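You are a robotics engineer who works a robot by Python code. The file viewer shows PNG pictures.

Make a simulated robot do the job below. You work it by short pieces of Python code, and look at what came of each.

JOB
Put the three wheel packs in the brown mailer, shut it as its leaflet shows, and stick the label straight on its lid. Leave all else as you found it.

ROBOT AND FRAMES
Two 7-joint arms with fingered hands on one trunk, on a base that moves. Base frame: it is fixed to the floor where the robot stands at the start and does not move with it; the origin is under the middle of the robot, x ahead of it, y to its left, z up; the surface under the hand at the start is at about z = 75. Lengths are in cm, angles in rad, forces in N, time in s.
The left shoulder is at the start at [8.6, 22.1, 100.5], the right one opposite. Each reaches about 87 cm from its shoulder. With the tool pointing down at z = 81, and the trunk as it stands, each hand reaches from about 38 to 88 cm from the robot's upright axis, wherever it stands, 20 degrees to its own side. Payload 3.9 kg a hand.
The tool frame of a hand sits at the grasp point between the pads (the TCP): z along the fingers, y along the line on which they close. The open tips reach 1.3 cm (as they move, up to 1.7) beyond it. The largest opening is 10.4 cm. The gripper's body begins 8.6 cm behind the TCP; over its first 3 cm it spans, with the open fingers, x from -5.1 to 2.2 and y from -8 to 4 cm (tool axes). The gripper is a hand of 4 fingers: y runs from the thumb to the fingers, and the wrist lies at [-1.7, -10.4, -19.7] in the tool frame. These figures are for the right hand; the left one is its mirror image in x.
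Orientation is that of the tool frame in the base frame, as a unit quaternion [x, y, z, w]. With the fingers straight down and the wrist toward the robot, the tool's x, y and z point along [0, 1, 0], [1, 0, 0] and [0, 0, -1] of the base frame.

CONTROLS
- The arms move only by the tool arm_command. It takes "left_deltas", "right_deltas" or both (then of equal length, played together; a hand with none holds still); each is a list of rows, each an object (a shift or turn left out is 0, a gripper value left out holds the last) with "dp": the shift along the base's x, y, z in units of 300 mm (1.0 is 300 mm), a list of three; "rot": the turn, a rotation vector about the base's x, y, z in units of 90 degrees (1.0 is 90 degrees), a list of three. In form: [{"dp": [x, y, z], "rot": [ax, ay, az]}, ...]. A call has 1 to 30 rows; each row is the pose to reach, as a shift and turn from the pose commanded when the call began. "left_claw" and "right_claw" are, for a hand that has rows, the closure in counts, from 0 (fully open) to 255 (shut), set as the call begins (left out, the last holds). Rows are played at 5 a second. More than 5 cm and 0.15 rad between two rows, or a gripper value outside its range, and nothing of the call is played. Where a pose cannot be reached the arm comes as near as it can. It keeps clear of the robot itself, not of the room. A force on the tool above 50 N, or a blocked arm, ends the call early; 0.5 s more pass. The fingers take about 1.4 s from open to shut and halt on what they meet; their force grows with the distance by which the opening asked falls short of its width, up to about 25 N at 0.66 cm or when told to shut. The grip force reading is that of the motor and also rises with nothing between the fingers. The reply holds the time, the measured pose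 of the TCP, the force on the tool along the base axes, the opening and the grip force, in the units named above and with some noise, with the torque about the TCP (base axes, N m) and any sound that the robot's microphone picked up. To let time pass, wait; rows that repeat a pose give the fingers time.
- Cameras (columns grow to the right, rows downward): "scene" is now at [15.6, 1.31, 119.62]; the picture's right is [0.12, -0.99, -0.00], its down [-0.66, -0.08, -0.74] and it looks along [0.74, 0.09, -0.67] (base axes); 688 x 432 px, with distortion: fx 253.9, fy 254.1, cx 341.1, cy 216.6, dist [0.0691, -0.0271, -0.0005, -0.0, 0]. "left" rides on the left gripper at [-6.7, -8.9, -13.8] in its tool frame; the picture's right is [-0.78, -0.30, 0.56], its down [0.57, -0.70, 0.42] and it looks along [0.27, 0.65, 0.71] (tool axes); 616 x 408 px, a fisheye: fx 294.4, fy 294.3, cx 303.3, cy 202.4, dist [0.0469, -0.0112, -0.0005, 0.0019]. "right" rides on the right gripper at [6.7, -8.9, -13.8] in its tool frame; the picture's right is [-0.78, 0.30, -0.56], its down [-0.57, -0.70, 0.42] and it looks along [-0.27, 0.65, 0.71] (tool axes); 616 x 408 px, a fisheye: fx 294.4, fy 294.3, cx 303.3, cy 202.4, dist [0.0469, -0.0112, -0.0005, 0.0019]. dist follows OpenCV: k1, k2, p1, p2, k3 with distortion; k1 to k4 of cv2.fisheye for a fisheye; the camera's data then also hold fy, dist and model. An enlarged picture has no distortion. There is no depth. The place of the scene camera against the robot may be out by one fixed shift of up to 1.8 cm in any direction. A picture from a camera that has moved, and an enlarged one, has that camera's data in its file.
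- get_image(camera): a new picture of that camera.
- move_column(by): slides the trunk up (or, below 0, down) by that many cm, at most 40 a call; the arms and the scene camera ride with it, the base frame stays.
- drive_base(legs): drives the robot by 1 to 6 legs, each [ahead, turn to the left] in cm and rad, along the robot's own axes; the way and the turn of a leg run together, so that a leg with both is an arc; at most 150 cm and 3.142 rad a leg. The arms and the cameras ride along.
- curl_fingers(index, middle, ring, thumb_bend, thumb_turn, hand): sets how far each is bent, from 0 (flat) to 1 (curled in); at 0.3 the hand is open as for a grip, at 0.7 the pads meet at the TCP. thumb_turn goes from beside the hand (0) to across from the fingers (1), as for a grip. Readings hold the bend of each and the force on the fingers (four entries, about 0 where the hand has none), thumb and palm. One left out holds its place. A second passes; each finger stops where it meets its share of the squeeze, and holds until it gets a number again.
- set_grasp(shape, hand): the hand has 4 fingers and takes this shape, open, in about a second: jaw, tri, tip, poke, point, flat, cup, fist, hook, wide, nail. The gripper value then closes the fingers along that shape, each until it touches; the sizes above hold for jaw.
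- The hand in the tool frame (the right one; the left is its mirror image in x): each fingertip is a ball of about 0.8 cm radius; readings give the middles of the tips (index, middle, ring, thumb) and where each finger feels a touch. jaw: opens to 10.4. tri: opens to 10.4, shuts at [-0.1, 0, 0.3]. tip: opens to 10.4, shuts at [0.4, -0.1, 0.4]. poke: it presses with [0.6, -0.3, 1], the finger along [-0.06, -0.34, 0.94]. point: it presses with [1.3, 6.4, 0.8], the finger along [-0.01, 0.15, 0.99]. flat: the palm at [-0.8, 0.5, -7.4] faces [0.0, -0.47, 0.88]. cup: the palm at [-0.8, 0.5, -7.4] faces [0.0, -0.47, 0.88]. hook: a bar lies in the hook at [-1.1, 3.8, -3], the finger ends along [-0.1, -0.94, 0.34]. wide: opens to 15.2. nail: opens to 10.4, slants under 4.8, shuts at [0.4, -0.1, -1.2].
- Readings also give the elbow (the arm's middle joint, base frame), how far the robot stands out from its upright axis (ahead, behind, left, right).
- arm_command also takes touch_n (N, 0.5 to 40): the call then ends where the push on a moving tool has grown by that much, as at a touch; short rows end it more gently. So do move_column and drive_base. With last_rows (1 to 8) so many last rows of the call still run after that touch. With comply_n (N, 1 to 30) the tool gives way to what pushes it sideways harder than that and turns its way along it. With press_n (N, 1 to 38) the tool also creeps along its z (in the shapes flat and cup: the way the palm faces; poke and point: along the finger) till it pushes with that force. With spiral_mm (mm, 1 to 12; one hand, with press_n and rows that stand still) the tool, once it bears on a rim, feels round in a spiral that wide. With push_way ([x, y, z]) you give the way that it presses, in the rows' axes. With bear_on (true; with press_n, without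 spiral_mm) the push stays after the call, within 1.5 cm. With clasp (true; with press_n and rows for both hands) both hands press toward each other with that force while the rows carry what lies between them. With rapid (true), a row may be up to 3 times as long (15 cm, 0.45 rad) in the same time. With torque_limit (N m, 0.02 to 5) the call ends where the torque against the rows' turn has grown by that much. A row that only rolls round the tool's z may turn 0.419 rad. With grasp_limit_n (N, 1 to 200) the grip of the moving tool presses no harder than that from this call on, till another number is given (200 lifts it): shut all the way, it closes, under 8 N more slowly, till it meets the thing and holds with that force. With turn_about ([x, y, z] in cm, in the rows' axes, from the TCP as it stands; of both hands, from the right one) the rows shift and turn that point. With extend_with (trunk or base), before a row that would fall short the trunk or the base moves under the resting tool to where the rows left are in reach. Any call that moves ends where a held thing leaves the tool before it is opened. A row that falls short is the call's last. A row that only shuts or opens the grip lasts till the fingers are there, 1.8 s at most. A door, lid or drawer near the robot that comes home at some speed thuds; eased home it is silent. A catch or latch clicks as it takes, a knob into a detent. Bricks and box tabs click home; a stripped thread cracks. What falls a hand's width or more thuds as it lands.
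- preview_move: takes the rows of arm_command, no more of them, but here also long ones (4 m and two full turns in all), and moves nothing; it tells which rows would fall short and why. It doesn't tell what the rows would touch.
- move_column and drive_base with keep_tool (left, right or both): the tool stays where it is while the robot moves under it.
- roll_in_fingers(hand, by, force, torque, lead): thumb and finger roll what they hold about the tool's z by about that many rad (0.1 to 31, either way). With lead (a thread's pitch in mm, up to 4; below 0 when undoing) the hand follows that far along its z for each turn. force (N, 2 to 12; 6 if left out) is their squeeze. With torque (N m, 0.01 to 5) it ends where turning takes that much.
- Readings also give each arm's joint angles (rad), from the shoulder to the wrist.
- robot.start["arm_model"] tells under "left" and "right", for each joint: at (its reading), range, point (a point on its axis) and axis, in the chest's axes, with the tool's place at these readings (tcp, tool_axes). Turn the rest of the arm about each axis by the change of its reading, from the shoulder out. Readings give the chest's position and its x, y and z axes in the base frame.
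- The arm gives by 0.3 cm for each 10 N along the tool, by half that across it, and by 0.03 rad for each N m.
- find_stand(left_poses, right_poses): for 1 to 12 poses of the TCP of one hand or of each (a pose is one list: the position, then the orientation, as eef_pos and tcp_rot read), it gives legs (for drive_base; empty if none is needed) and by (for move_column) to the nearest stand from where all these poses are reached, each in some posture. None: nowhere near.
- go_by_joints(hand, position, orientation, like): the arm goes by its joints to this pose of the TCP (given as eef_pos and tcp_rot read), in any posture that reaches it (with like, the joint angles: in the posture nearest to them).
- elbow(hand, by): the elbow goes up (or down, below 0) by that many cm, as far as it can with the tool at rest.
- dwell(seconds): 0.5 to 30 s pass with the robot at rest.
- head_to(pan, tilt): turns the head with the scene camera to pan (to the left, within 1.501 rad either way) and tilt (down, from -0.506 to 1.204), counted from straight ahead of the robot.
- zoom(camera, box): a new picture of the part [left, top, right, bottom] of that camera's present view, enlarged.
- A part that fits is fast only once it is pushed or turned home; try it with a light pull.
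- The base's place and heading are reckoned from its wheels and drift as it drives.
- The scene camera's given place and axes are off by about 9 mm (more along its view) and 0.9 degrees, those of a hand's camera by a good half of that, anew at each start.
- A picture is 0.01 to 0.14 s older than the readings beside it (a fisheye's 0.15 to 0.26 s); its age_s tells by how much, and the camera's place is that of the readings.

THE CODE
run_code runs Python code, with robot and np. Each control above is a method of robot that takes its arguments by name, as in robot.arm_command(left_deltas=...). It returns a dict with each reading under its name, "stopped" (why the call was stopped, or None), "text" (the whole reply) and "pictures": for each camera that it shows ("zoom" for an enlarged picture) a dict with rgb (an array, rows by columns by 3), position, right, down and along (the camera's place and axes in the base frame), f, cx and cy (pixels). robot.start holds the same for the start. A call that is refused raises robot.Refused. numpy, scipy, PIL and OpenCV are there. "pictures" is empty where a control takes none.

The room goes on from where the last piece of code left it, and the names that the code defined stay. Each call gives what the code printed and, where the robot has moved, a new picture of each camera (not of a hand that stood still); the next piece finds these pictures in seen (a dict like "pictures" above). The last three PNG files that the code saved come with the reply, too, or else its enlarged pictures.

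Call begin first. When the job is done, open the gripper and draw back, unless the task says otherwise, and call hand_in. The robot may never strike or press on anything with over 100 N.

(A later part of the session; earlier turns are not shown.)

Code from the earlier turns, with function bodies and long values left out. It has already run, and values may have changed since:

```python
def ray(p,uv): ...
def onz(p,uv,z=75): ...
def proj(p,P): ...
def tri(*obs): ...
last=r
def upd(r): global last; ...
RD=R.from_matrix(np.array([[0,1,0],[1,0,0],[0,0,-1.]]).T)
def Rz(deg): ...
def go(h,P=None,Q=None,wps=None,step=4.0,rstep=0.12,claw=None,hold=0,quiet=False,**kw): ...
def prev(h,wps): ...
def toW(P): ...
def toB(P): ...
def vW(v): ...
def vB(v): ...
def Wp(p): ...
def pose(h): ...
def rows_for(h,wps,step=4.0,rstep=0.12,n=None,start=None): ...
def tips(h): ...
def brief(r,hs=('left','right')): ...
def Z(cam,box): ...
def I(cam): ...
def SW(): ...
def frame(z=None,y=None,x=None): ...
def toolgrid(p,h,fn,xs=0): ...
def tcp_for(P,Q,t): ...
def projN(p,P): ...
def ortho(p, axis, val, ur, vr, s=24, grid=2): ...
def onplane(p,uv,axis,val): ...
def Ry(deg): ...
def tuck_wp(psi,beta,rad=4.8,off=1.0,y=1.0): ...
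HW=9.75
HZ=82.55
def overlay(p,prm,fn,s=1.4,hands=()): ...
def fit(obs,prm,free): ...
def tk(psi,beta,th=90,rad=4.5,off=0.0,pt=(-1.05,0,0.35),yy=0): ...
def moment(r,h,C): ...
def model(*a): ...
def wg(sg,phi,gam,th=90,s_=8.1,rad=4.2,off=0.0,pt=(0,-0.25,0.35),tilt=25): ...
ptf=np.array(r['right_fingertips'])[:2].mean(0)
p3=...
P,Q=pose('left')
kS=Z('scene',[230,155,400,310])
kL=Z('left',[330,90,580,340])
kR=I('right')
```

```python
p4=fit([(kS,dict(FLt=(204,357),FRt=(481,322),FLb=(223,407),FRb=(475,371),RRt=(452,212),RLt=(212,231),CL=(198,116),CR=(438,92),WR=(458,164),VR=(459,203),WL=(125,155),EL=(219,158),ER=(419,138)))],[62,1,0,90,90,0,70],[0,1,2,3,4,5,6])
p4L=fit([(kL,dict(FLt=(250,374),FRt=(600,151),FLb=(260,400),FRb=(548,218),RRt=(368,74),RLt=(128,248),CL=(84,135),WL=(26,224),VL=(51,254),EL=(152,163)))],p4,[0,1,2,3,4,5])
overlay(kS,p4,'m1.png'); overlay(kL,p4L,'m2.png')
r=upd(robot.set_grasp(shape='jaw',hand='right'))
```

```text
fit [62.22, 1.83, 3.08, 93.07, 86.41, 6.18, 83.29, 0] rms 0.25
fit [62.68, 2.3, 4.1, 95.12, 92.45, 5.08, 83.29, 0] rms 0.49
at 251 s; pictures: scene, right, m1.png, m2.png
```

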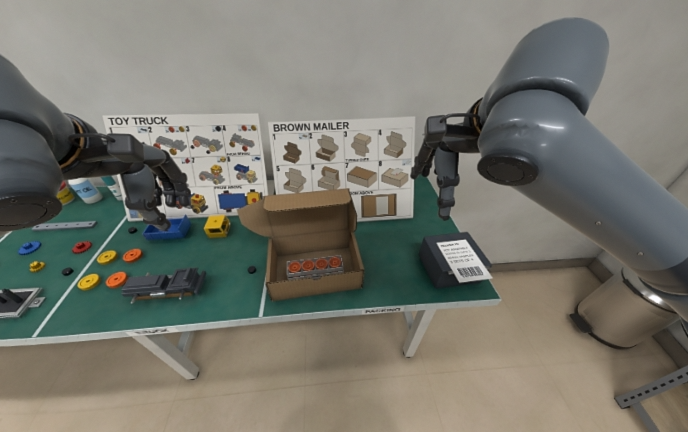

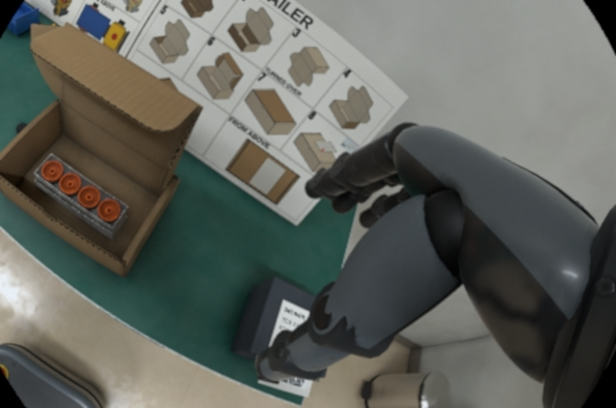

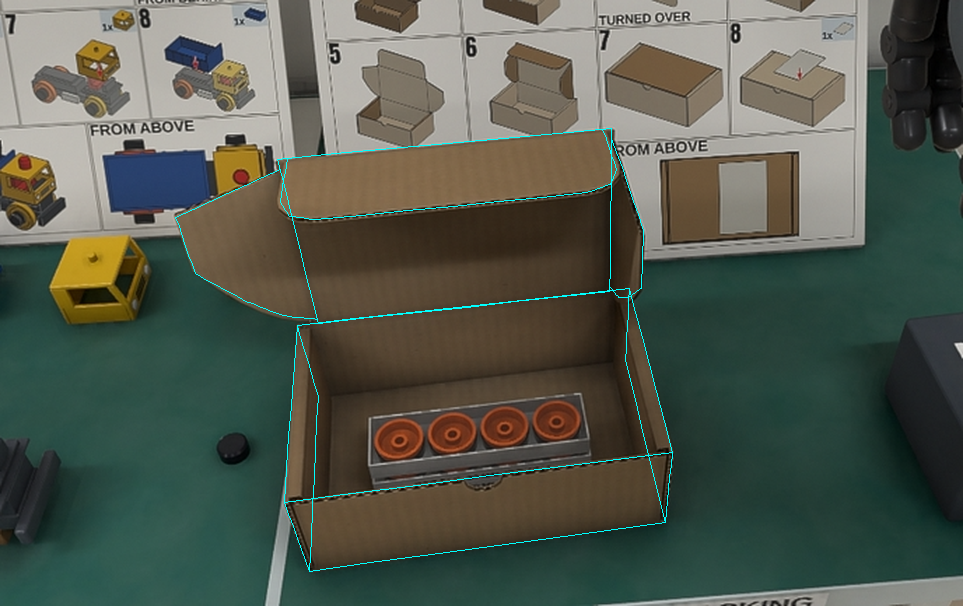

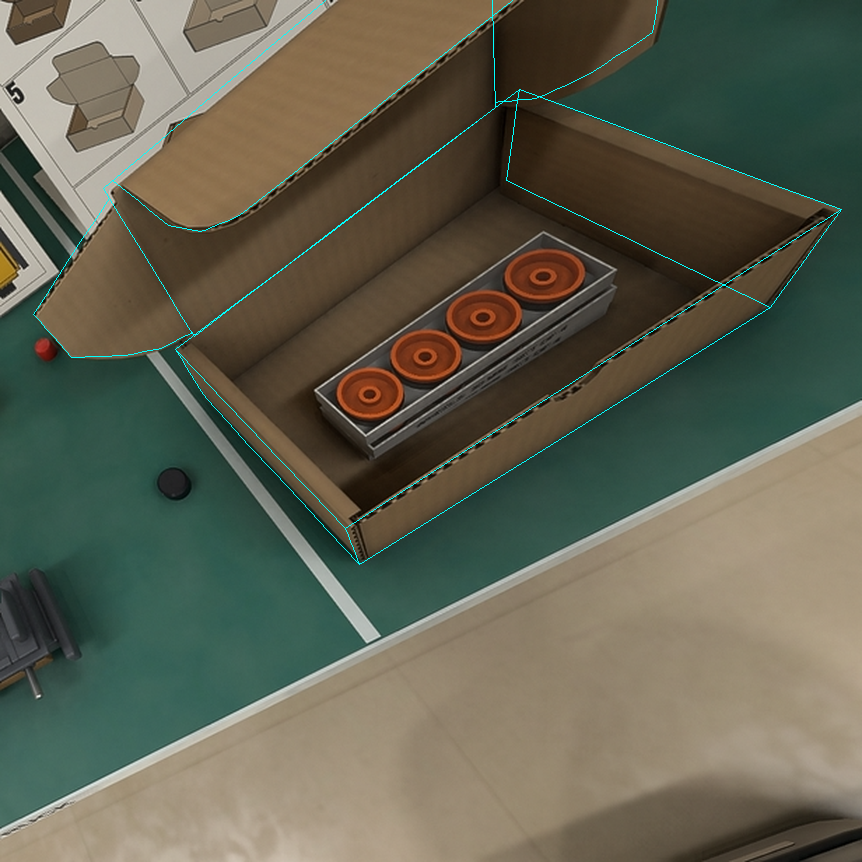

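```python
BY=3.5; Hh=np.array([62.0,2.0,HZ])
QwR=Rz(BY)*Ry(-15)*Rz(90)*RD
GR=Hh+Rz(BY).apply([-10.5,-10.65,0]); GR[2]=80.9
ax=QwR.apply([0,0,1.]); print(GR,ax)
_=prev('right',[((46,-18,97),QwR),(GR-6*ax,QwR),(GR,QwR)])
r=go('right',wps=[((46,-18,97),QwR),(GR-5.5*ax,QwR)],claw=160,step=3,hold=2)
print(tips('right'),toW(last['right_elbow']))
i2=Z('right',[120,120,370,370])
```

```text
[52.17 -9.27 80.9 ] [ 0.26  0.02 -0.97]
every row is in reach
right fingertips at the last pose, as now bent (base frame): [[55.6, -10.4, 80.2], [57.9, -10.4, 80.8], [60.0, -11.0, 81.7], [53.9, -21.8, 80.8]]
right posW [50.65 -9.2  86.16] F [-0.54 -0.27  0.4 ] w 3.93 gf 0.0 ff [0.0, 0.1, 0.0, 0.1, 0.0, 0.1]
  >> None ["right joints allow a turn about the tool's z of: [2.618, -3.142]"]
[[ 49.71  -6.47  85.59]
 [ 51.67  -6.35  86.15]
 [ 53.6   -6.37  86.84]
 [ 50.9  -11.98  85.85]] [ 22.23 -41.39  95.12]
at 257 s; pictures: scene, right, 241_zoom.png
```

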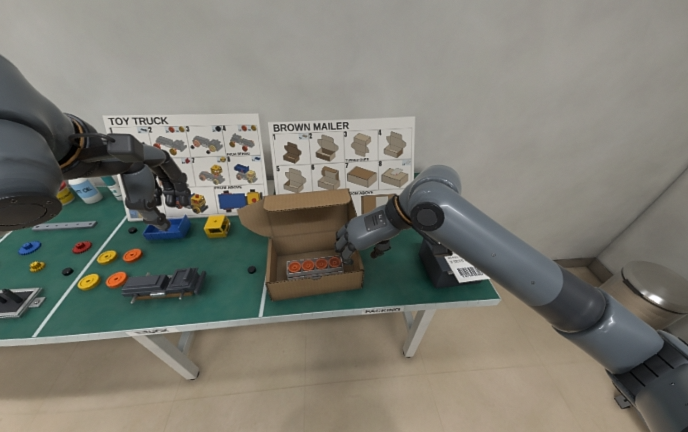

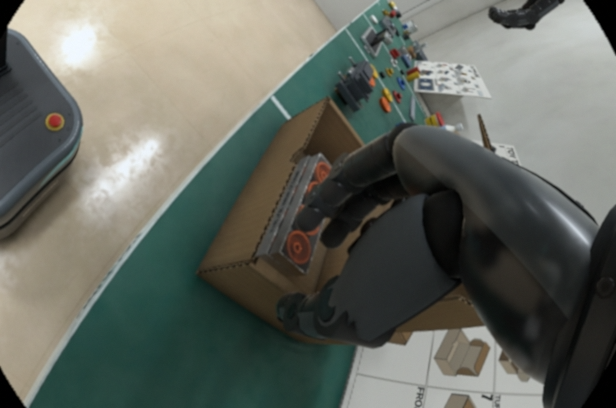

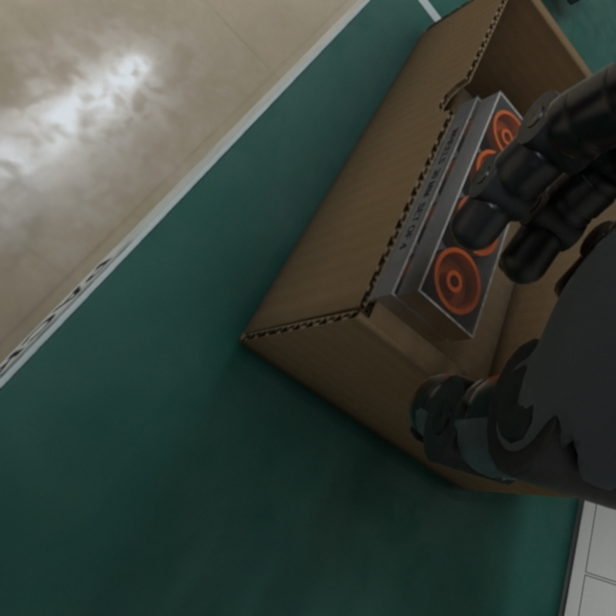

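```python
a=onz(i2,(242,338)); b=onz(i2,(460,490)); print(a,b,onz(i2,(365,313),82.6), model(62,2,3.5,92,86,0,82)['FRb'])
r=go('right',GR+[0,0.3,0],QwR,step=0.7,touch_n=2.5)
r=go('right',GR+[0,0.4,0],QwR,claw=255,hold=14,grasp_limit_n=20)
print(tips('right'))
r=upd(robot.set_grasp(shape='tri',hand='left'))
w0=wg(1,3,3,th=92); w1=wg(1,3,3,th=92,rad=9.5,s_=10)
_=prev('left',[w1,w0,wg(1,30,45),wg(1,60,70),wg(1,90,85),wg(1,130,75)])
r=go('left',wps=[((53,29,101),frame(z=(0,-0.5,-0.87),y=(1,0,0))),(w1[0]+[0,4,2],w1[1]),w1],claw=110,step=3,hold=1)
kS=Z('scene',[230,155,400,310]); overlay(kS,p4,'m1.png',hands=['left','right'])
kL=I('left'); overlay(kL,[62,2,3.5,92,86,3,82],'m2.png',hands=['left'])
```

```text
[49.49 -9.7  75.  ] [63.71 -8.79 75.  ] [49.64 -9.63 82.6 ] [49.2 -9.9 75. ]
right posW [52.31 -9.17 80.71] F [ 1.12 -0.6   0.3 ] w 3.93 gf 0.0 ff [0.0, 0.0, 0.0, 0.0, 0.0, 0.1]
  >> None ["right joints allow a turn about the tool's z of: [2.269, -3.142]"]
right posW [52.09 -8.8  81.05] F [-0.82  0.27  0.3 ] w 0.42 gf 20.0 ff [10.5, 5.1, 2.7, 0.1, 18.2, 0.0]
  >> None ["right joints allow a turn about the tool's z of: [2.269, -3.142]"]
[[ 51.51  -8.18  80.54]
 [ 53.13  -8.01  81.06]
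 [ 54.89  -7.9   81.88]
 [ 52.2  -10.21  80.81]]
every row is in reach
left fingertips at the last pose, as now bent (base frame): [[69.7, 4.4, 91.8], [69.1, 5.1, 89.6], [60.7, 1.9, 90.3], [63.6, -5.6, 90.8]]
left posW [61.02 21.34 92.71] F [-0.38 -0.12 -0.4 ] w 5.96 gf 0.1 ff [0.1, 0.0, 0.0, 0.0, 0.0, 0.0]
  >> None ["left joints allow a turn about the tool's z of: [2.094, -2.793]"]
at 268 s; pictures: scene, right, left, m1.png, m2.png
```

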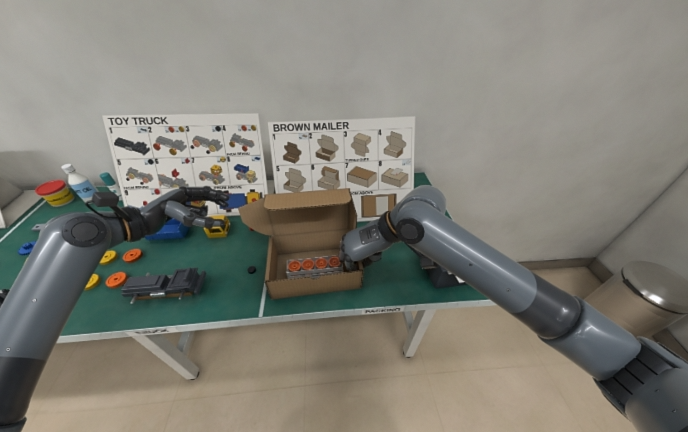

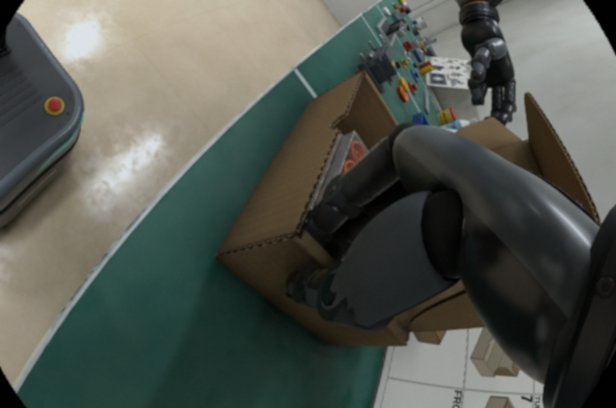

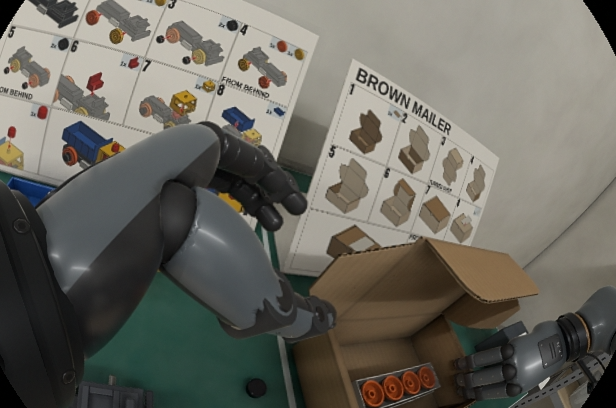

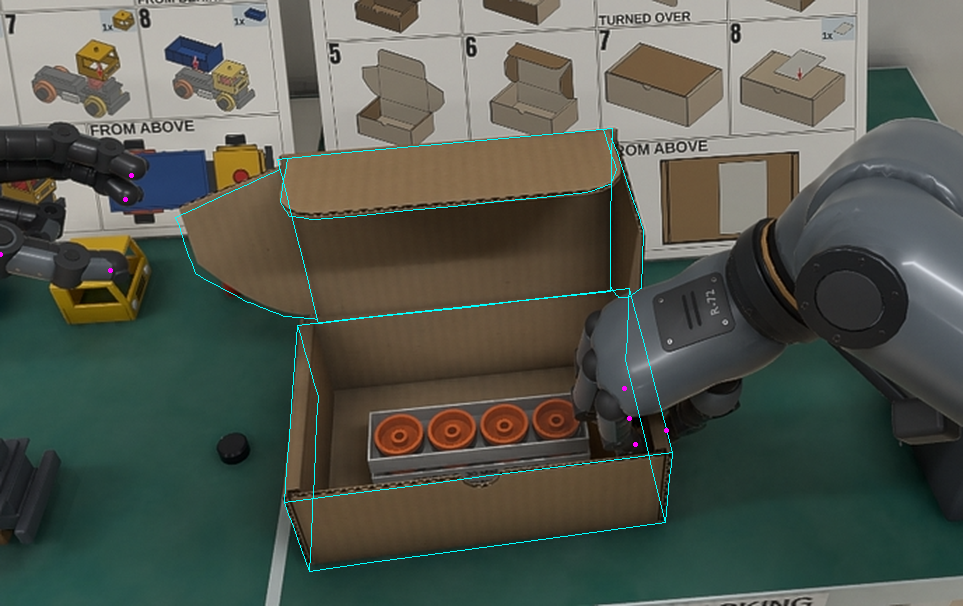

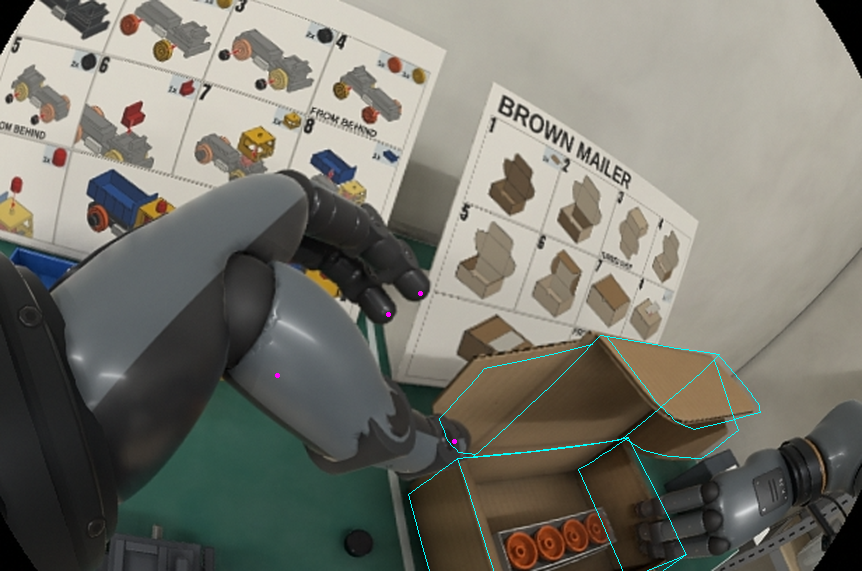

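```python
BY=3.0; Hh=np.array([62.1,2.0,HZ])
w0=wg(1,3,3,th=92)
r=go('left',wps=[w0],step=1.5,hold=1)
r=go('left',wps=[w0],claw=255,hold=14,grasp_limit_n=20)
print(tips('left'))
Cw=Hh+Rz(BY).apply([0,HW,8])
for ph,ga in [(10,17),(24,35),(45,55),(65,70),(88,82)]:
    r=go('left',wps=[(*wg(1,ph,ga,th=91),5)],hold=1); print('M',moment(r,'left',Cw),vW(r['right_wrist_force']))
    assert np.linalg.norm(r['left_wrist_force'])<12 and not r['stopped']
kS=Z('scene',[230,155,400,310]); overlay(kS,[62.5,1.8,2.6,91,86,ph,82],'m1.png',hands=['left','right'])
```

```text
left posW [61.47 16.24 90.81] F [-0.97 -0.92  0.3 ] w 5.96 gf 0.1 ff [0.0, 0.0, 0.1, 0.0, 0.0, 0.1]
  >> None ["left joints allow a turn about the tool's z of: [2.269, -2.967]"]
left posW [61.67 16.36 90.67] F [ 1.02  0.42 -0.4 ] w 0.01 gf 20.1 ff [10.1, 8.2, 0.1, 0.1, 17.7, 0.0]
  >> None ["left joints allow a turn about the tool's z of: [2.094, -2.967]"]
[[62.15 15.74 91.18]
 [62.15 16.55 89.55]
 [60.22 23.07 90.54]
 [60.79 16.05 90.6 ]]
left posW [60.93 16.3  90.92] F [ 0.04  1.58 -0.3 ] w 0.01 gf 20.4 ff [9.6, 9.5, 0.1, 0.1, 18.2, 0.1]
  >> None ["left joints allow a turn about the tool's z of: [0.524, -2.094]"]
M [-0.01 -0.01 -0.03] [-0.58 -1.54 -0.3 ]
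left posW [59.84 15.94 90.92] F [ 1.3   1.55 -0.5 ] w 0.01 gf 20.3 ff [9.9, 10.9, 0.0, 0.1, 19.4, 0.0]
  >> None ["left joints allow a turn about the tool's z of: [6.109, -1.396]"]
M [ 0.01 -0.05 -0.11] [-1.34 -3.13  0.9 ]
left posW [58.43 14.84 90.94] F [ 0.66  1.25 -0.5 ] w 0.01 gf 19.8 ff [10.1, 10.3, 0.0, 0.1, 18.8, 0.1]
  >> None ["left joints allow a turn about the tool's z of: [0.873, -0.698]"]
M [ 0.01 -0.06 -0.06] [-0.23 -1.64 -0.1 ]
left posW [57.54 13.59 90.78] F [-0.81  1.63  1.5 ] w 0.01 gf 20.0 ff [10.0, 9.9, 0.0, 0.0, 18.5, 0.1]
  >> None ["left joints allow a turn about the tool's z of: [2.967, -0.524]"]
M [ 0.08  0.07 -0.06] [ 0.15 -1.52  0.  ]
left posW [57.44 12.03 90.73] F [-0.09  1.65 -0.1 ] w 0.01 gf 20.3 ff [10.9, 8.7, 0.0, 0.0, 17.5, 0.0]
  >> None ["left joints allow a turn about the tool's z of: [2.967, -0.524]"]
M [ 0.02 -0.02 -0.06] [-0.54 -2.68  0.3 ]
at 279 s; pictures: scene, left, m1.png
```

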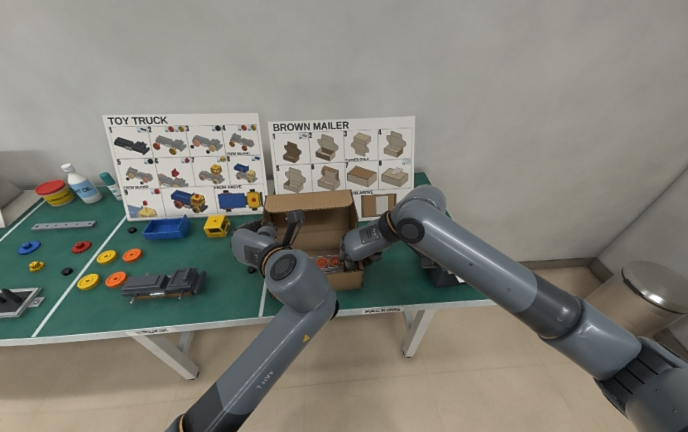

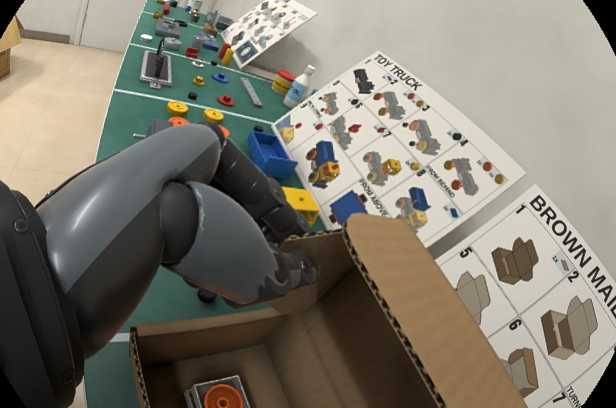

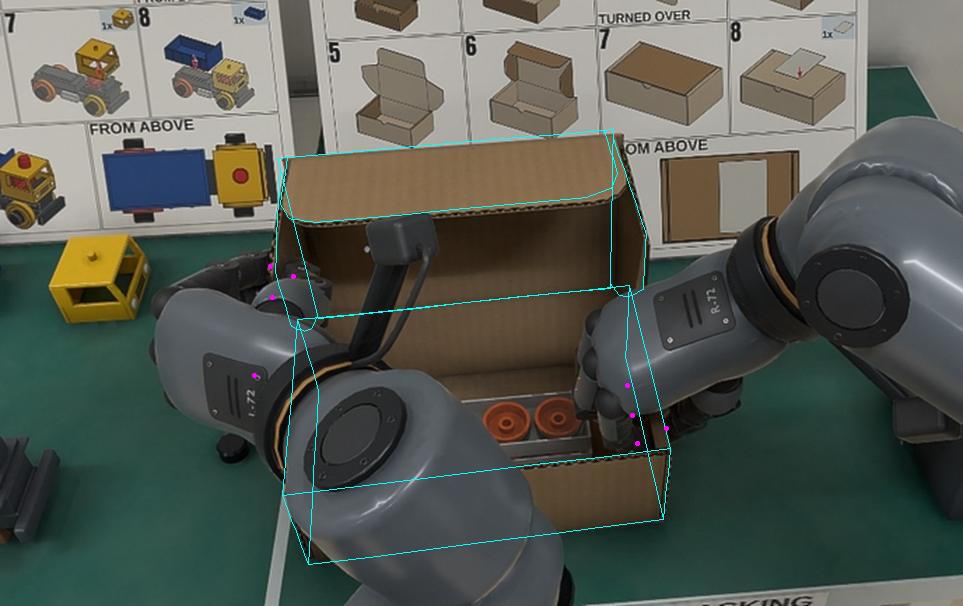

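```python
r=upd(robot.curl_fingers(hand='left',thumb_bend=0.42)); print(r['left_fingertips'])
ptf=np.array(r['left_fingertips'])[:2].mean(0)
for ph,ga,hy,by in [(102,80,1.7,2.2),(116,77,1.5,1.5),(131,74,1.2,0.5)]:
    BY=by; Hh=np.array([62.1-(2.2-by)*0.15,hy,HZ])
    r=go('left',wps=[(*wg(1,ph,ga,th=91,pt=ptf,off=0.85),4)],hold=2); print(vW(r['right_wrist_force']))
    if np.linalg.norm(r['left_wrist_force'])>10: break
print(tips('left'))
kS=Z('scene',[230,155,400,310]); overlay(kS,[Hh[0]+.4,Hh[1]-.2,BY-.6,91,86,ph,82],'m1.png',hands=['left','right'])
kL=I('left'); overlay(kL,[Hh[0],Hh[1],BY,91,86,ph,82],'m2.png',hands=['left'])
```

```text
[[-0.69, 0.54, 0.45], [1.16, 0.49, 0.42], [2.93, -0.39, -6.45], [0.48, -4.42, 0.32]]
left posW [57.29 10.78 91.26] F [ 0.55  1.95 -0.3 ] w 3.31 gf 0.8 ff [2.0, 0.1, 0.0, 0.1, 0.1, 0.0]
  >> None ["left joints allow a turn about the tool's z of: [3.142, -0.524]"]
[-0.75 -2.01  0.  ]
left posW [57.23  9.52 90.84] F [-0.09  2.69  0.3 ] w 3.25 gf 0.6 ff [1.8, 0.1, 0.0, 0.1, 0.1, 0.0]
  >> None ["left joints allow a turn about the tool's z of: [4.014, -0.524]"]
[-0.69 -2.2  -0.1 ]
left posW [57.65  8.52 91.3 ] F [-0.5   1.63  0.2 ] w 3.24 gf 0.7 ff [1.2, 0.0, 0.0, 0.0, 0.0, 0.0]
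  >> None ["left joints allow a turn about the tool's z of: [4.189, -0.698]"]
[-0.41 -1.38  0.3 ]
[[58.29  8.57 91.73]
 [57.68  9.02 90.07]
 [50.73 10.08 91.34]
 [56.53  4.25 90.74]]
at 284 s; pictures: scene, left, m1.png, m2.png
```

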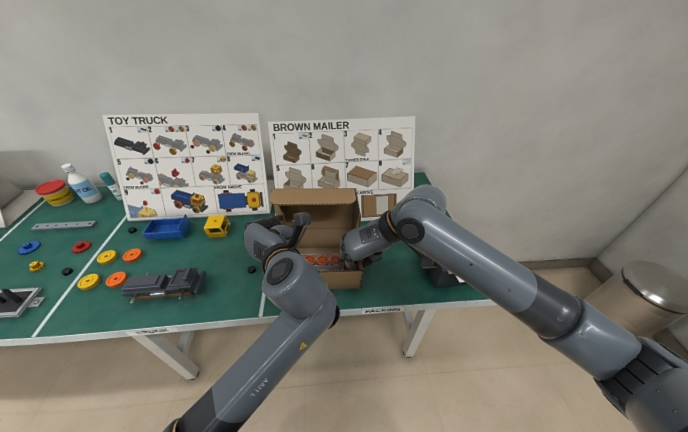

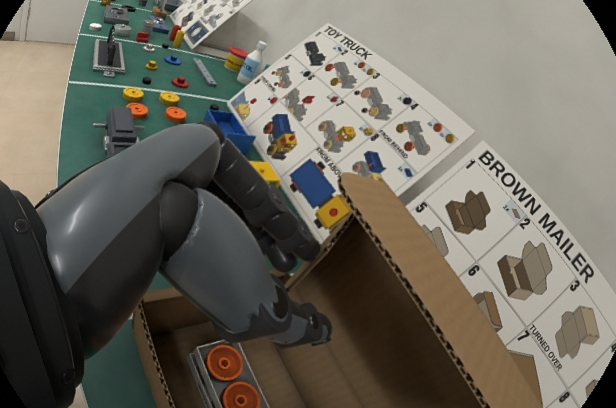

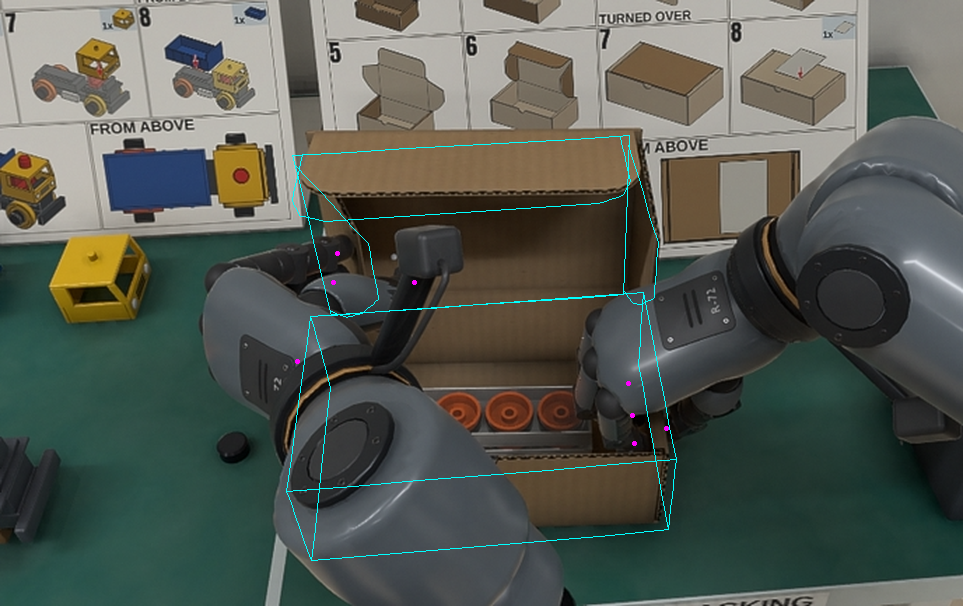

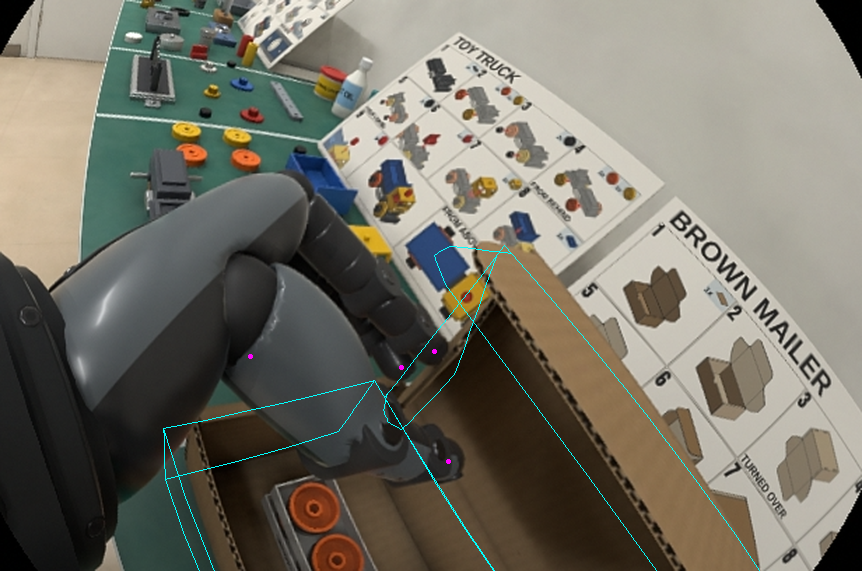

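```python
for ph,ga,hy,by in [(115,74,1.4,1),(100,72,1.6,2),(85,72,1.7,2.2),(72,70,1.7,2.2),(60,65,1.7,2.2)]:
    BY=by; Hh=np.array([62.1,hy,HZ])
    r=go('left',wps=[(*wg(1,ph,ga,th=91,pt=ptf,off=0.85),2)],hold=2,quiet=True); print(ph,vW(r['left_wrist_force']),r['left_finger forces'])
    if max(r['left_finger forces'][:3])<0.2: break
P,Q=pose('left')
r=go('left',wps=[(P+[-0.3,1.0,0],Q),(P+[-6,3,2],Q),((52,24,100),Rz(40)*frame(z=(0,-0.5,-0.87),y=(1,0,0))),((48,22,104),RD)],step=2.5,hold=1)
kS=Z('scene',[230,155,400,310]); kL=Z('left',[340,10,600,270])
```

```text
115 [0.63 1.03 0.2 ] [0.9, 0.1, 0.1, 0.0, 0.0, 0.0]
100 [-0.4   0.29 -0.7 ] [0.5, 0.0, 0.0, 0.0, 0.0, 0.1]
85 [0.23 0.28 0.3 ] [0.2, 0.0, 0.0, 0.0, 0.0, 0.1]
72 [-0.08  0.6  -0.9 ] [0.0, 0.0, 0.1, 0.0, 0.0, 0.0]
left posW [ 48.07  21.85 104.05] F [-0.18 -0.79  0.  ] w 3.31 gf 0.1 ff [0.0, 0.0, 0.0, 0.0, 0.1, 0.1]
  >> None ["left joints allow a turn about the tool's z of: [4.014, -1.92]"]
at 292 s; pictures: scene, left, 272_zoom.png, 273_zoom.png
```

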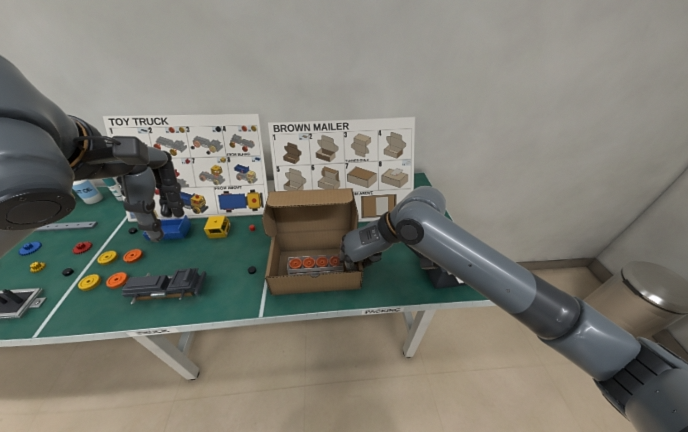

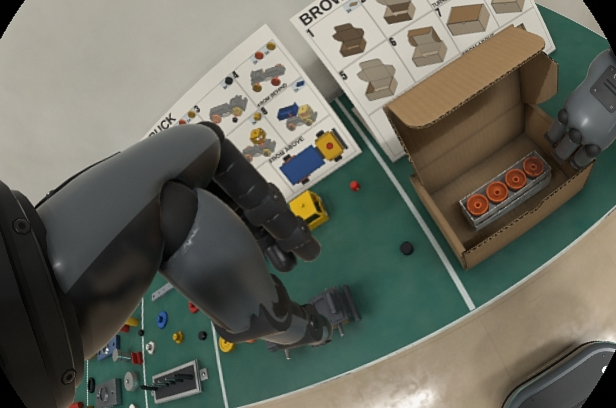

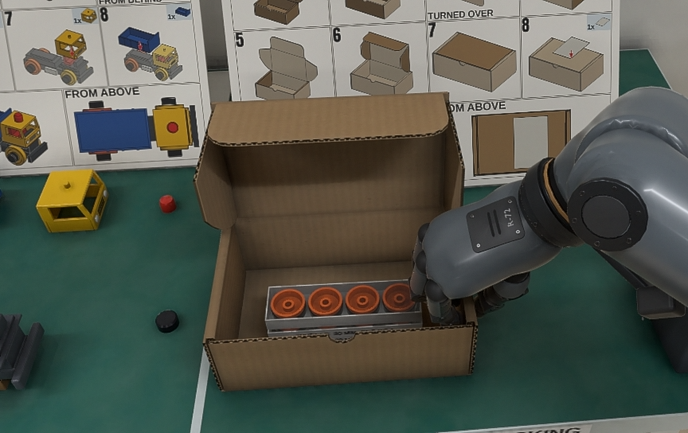

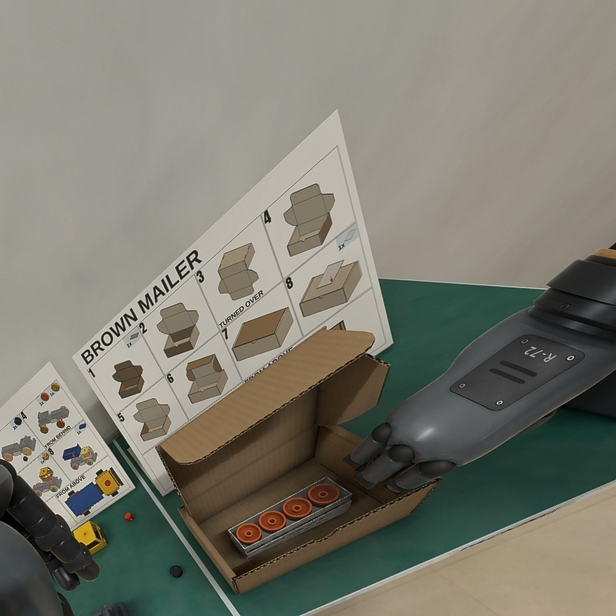

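```python
p5=fit([(kS,dict(FLt=(203,341),FRt=(479,322),FLb=(220,391),FRb=(472,373),RLt=(221,229),CL=(215,102),CR=(449,91),WR=(462,166),WL=(194,179),VL=(204,222),EL=(228,146),ER=(425,135)))],[62,1,0,90,85,80,80],[0,1,2,3,4,5,6,7])
overlay(kS,p5,'m1.png')
r=upd(robot.set_grasp(shape='jaw',hand='left'))
BY=p5[2]+0.6; Hh=np.array([p5[0]-0.4,p5[1]+0.2,HZ+0.15]); TH0=p5[3]; PS0=p5[4]
ptL=(1.05,-0.25,0.35)
wA=tk(PS0,70,TH0,pt=ptL,rad=9.5,yy=3); wB=tk(PS0,70,TH0,pt=ptL,yy=3)
_=prev('left',[wA,wB,tk(50,45,TH0,pt=ptL,yy=3),tk(18,10,TH0,pt=ptL,yy=3)])
r=go('left',wps=[((48,12,103),Ry(-35)*RD),wA],claw=130,step=3,hold=1)
print(tips('left'))
kL=I('left'); overlay(kL,[Hh[0],Hh[1],BY]+p5[3:],'m2.png',hands=['left'])
```

```text
fit [62.99, 1.13, -0.49, 93.33, 85.65, 80.64, 85.34, 0.33] rms 0.29
every row is in reach
left fingertips at the last pose, as now bent (base frame): [[73.5, -9.7, 101.2], [74.6, -7.6, 101.3], [75.1, -5.3, 101.6], [63.0, -5.2, 99.6]]
left posW [ 48.25  19.79 103.82] F [-0.06 -1.17  0.1 ] w 5.06 gf 0.2 ff [0.0, 0.0, 0.0, 0.0, 0.1, 0.1]
  >> None ['left hand out of reach, approached as far as the arm can: row 2 (row 2: joint 4, 6 at its end (1 is at the shoulder); short by 1.3 cm and 0.07 rad)', "left joints allow a turn about the tool's z of: [4.189, 0.0]"]
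[[ 51.57  18.83 103.82]
 [ 51.7   20.89 103.9 ]
 [ 51.61  22.93 104.16]
 [ 44.95  19.82 103.15]]
at 295 s; pictures: scene, left, m1.png, m2.png
```

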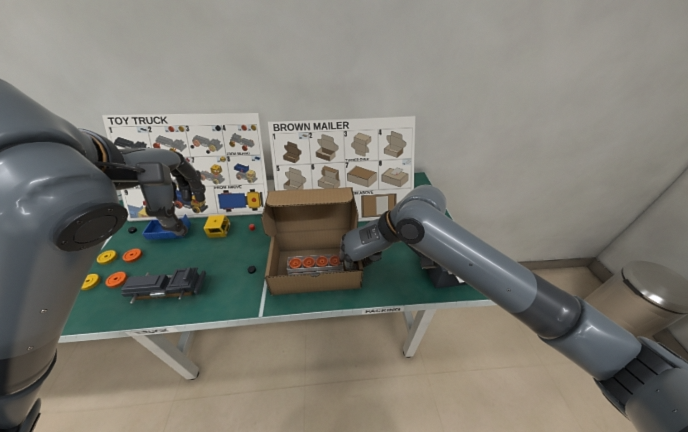

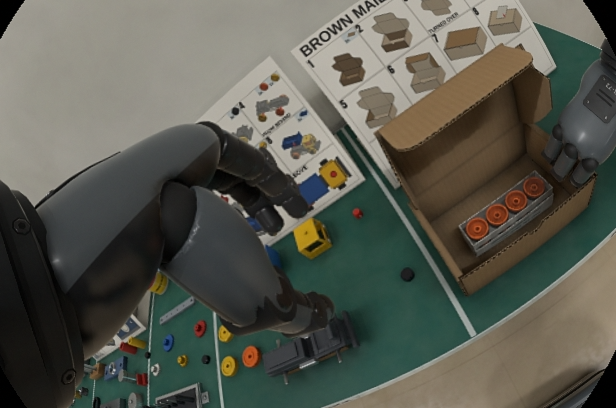

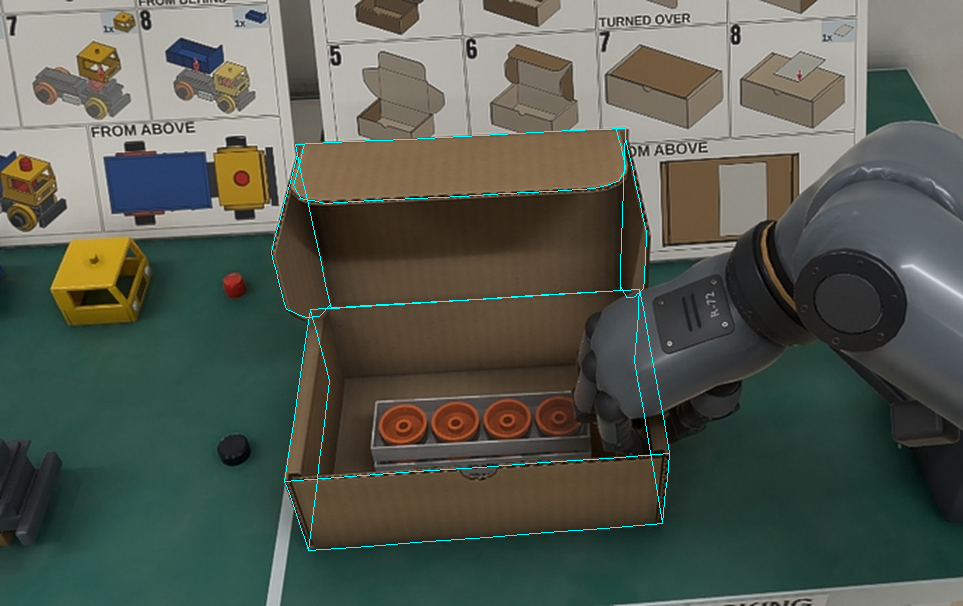

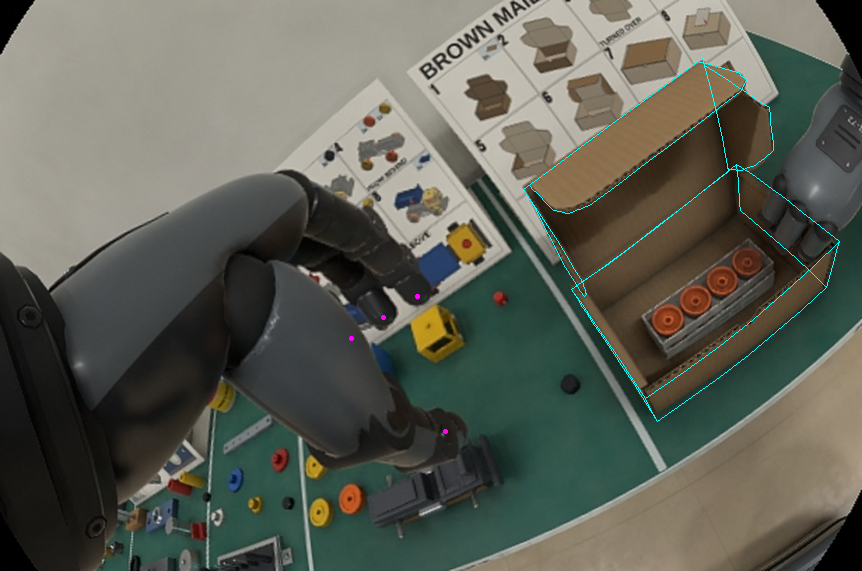

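```python
print(last['left_joint angles'],toW(last['left_elbow']))
def pv(h,wps,step=3,rstep=0.12):
    rows=rows_for(h,wps,step,rstep)
    r=robot.preview_move(**{h+'_deltas':rows}); t=r['text'].split('\n')[0]; print(len(rows),t); return t.startswith('every row')
pv('left',[((55,18,104),RD),((54,10,104),Ry(-35)*RD),((51,6,102),Ry(-55)*RD),wA,wB])
pv('left',[((53,20,99),Rz(-10)*RD),((51,12,101),Ry(-35)*RD),wA,wB])
```

```text
[0.499, 0.679, -0.152, 2.51, 0.581, -2.009, 0.773] [23.58 38.31 93.82]
17 every row is in reach
17 every row is in reach
at 295 s; pictures: scene
```

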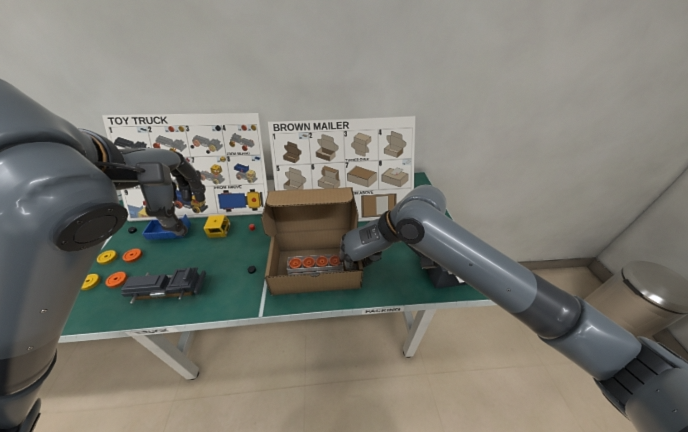

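```python
r=go('left',wps=[((55,18,104),RD),((54,10,104),Ry(-35)*RD),((51,6,102),Ry(-55)*RD),wA],step=3,hold=1)
print(tips('left'),toW(last['left_elbow']))
kL=I('left'); overlay(kL,[Hh[0],Hh[1],BY]+p5[3:],'m2.png',hands=['left'])
```

```text
left posW [53.56  3.27 97.54] F [ 0.12 -0.07 -0.6 ] w 5.06 gf 0.1 ff [0.0, 0.0, 0.0, 0.0, 0.0, 0.1]
  >> None ["left joints allow a turn about the tool's z of: [4.538, -1.571]"]
[[ 55.15   2.33 100.5 ]
 [ 55.05   4.41 100.64]
 [ 54.77   6.45 100.65]
 [ 52.68   3.35  94.24]] [21.29 37.39 91.41]
at 298 s; pictures: scene, left, m2.png
```

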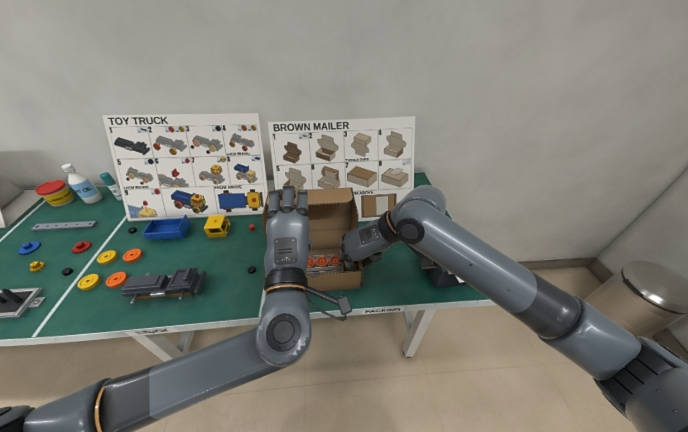

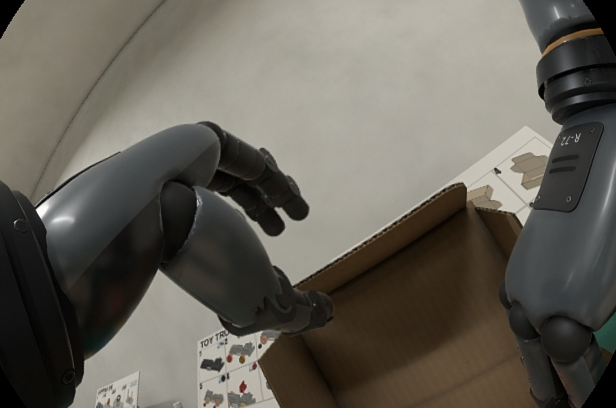

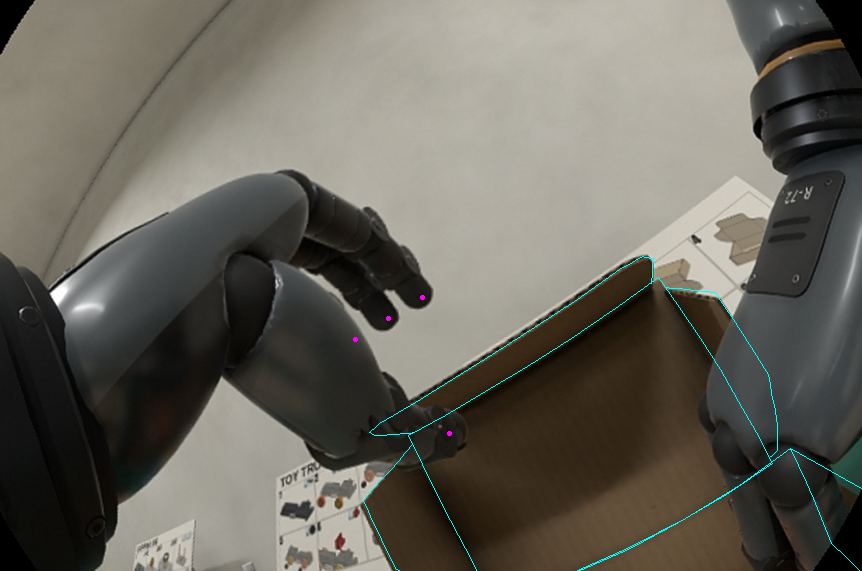

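```python
wB=tk(PS0,75,TH0,pt=ptL,yy=3)
r=go('left',wps=[wB],step=1.3,hold=1)
r=go('left',wps=[wB],claw=255,hold=14,grasp_limit_n=15)
print(tips('left'))
Cc=Hh+np.array([0.7,0,13.2])
for ps,be in [(68,58),(50,40),(35,24),(23,12)]:
    w=tk(ps,be,TH0,pt=ptL,yy=3)
    assert pv('left',[(*w,5)])
    r=go('left',wps=[(*w,5)],hold=2); print('M',moment(r,'left',Cc),vW(r['right_wrist_force']))
    assert np.linalg.norm(r['left_wrist_force'])<14 and not r['stopped']
kS=Z('scene',[230,155,400,310]); overlay(kS,p5[:4]+[ps]+p5[5:],'m1.png',hands=['left','right'])
kL=I('left'); overlay(kL,[Hh[0],Hh[1],BY,TH0,ps]+p5[5:],'m2.png',hands=['left'])
```

```text
left posW [58.65  3.33 96.74] F [-0.68  0.52 -1.  ] w 5.06 gf 0.0 ff [0.0, 0.0, 0.0, 0.0, 0.0, 0.0]
  >> None ["left joints allow a turn about the tool's z of: [3.84, -1.745]"]
left posW [58.54  3.25 96.65] F [ 0.46 -0.49  0.7 ] w 0.0 gf 15.2 ff [8.9, 1.8, 2.9, 0.0, 13.6, 0.0]
  >> None ["left joints allow a turn about the tool's z of: [3.84, -1.745]"]
[[59.03  2.56 96.99]
 [58.96  4.33 97.19]
 [58.68  6.22 97.14]
 [58.64  3.2  95.66]]
5 every row is in reach
left posW [59.19  3.25 98.53] F [ 0.65  0.62 -1.5 ] w 0.0 gf 15.0 ff [8.1, 1.7, 3.0, 0.1, 14.0, 0.0]
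  >> None ["left joints allow a turn about the tool's z of: [4.538, -1.396]"]
M [ 0.02 -0.07 -0.06] [-0.59  0.55  0.3 ]
5 every row is in reach
left posW [60.05  3.21 99.29] F [ 0.79  0.14 -2.  ] w 0.0 gf 14.8 ff [9.0, 1.5, 2.6, 0.1, 13.3, 0.1]
  >> None ["left joints allow a turn about the tool's z of: [5.236, -1.396]"]
M [-0.02 -0.08 -0.05] [-1.05 -0.32  0.  ]
5 every row is in reach
left posW [ 61.06   3.39 100.1 ] F [ 1.01  1.15 -2.3 ] w 0.0 gf 15.0 ff [9.2, 1.4, 2.1, 0.0, 13.4, 0.0]
  >> None ["left joints allow a turn about the tool's z of: [4.363, -1.047]"]
M [-0.08 -0.07 -0.05] [-0.37  0.2   0.2 ]
5 every row is in reach
left posW [ 61.93   3.17 100.49] F [ 0.99  0.2  -1.8 ] w 0.0 gf 15.3 ff [9.4, 1.4, 2.4, 0.0, 13.6, 0.0]
  >> None ["left joints allow a turn about the tool's z of: [4.014, -0.524]"]
M [-0.05 -0.02 -0.05] [-0.44  0.07  0.6 ]
at 309 s; pictures: scene, left, m1.png, m2.png
```

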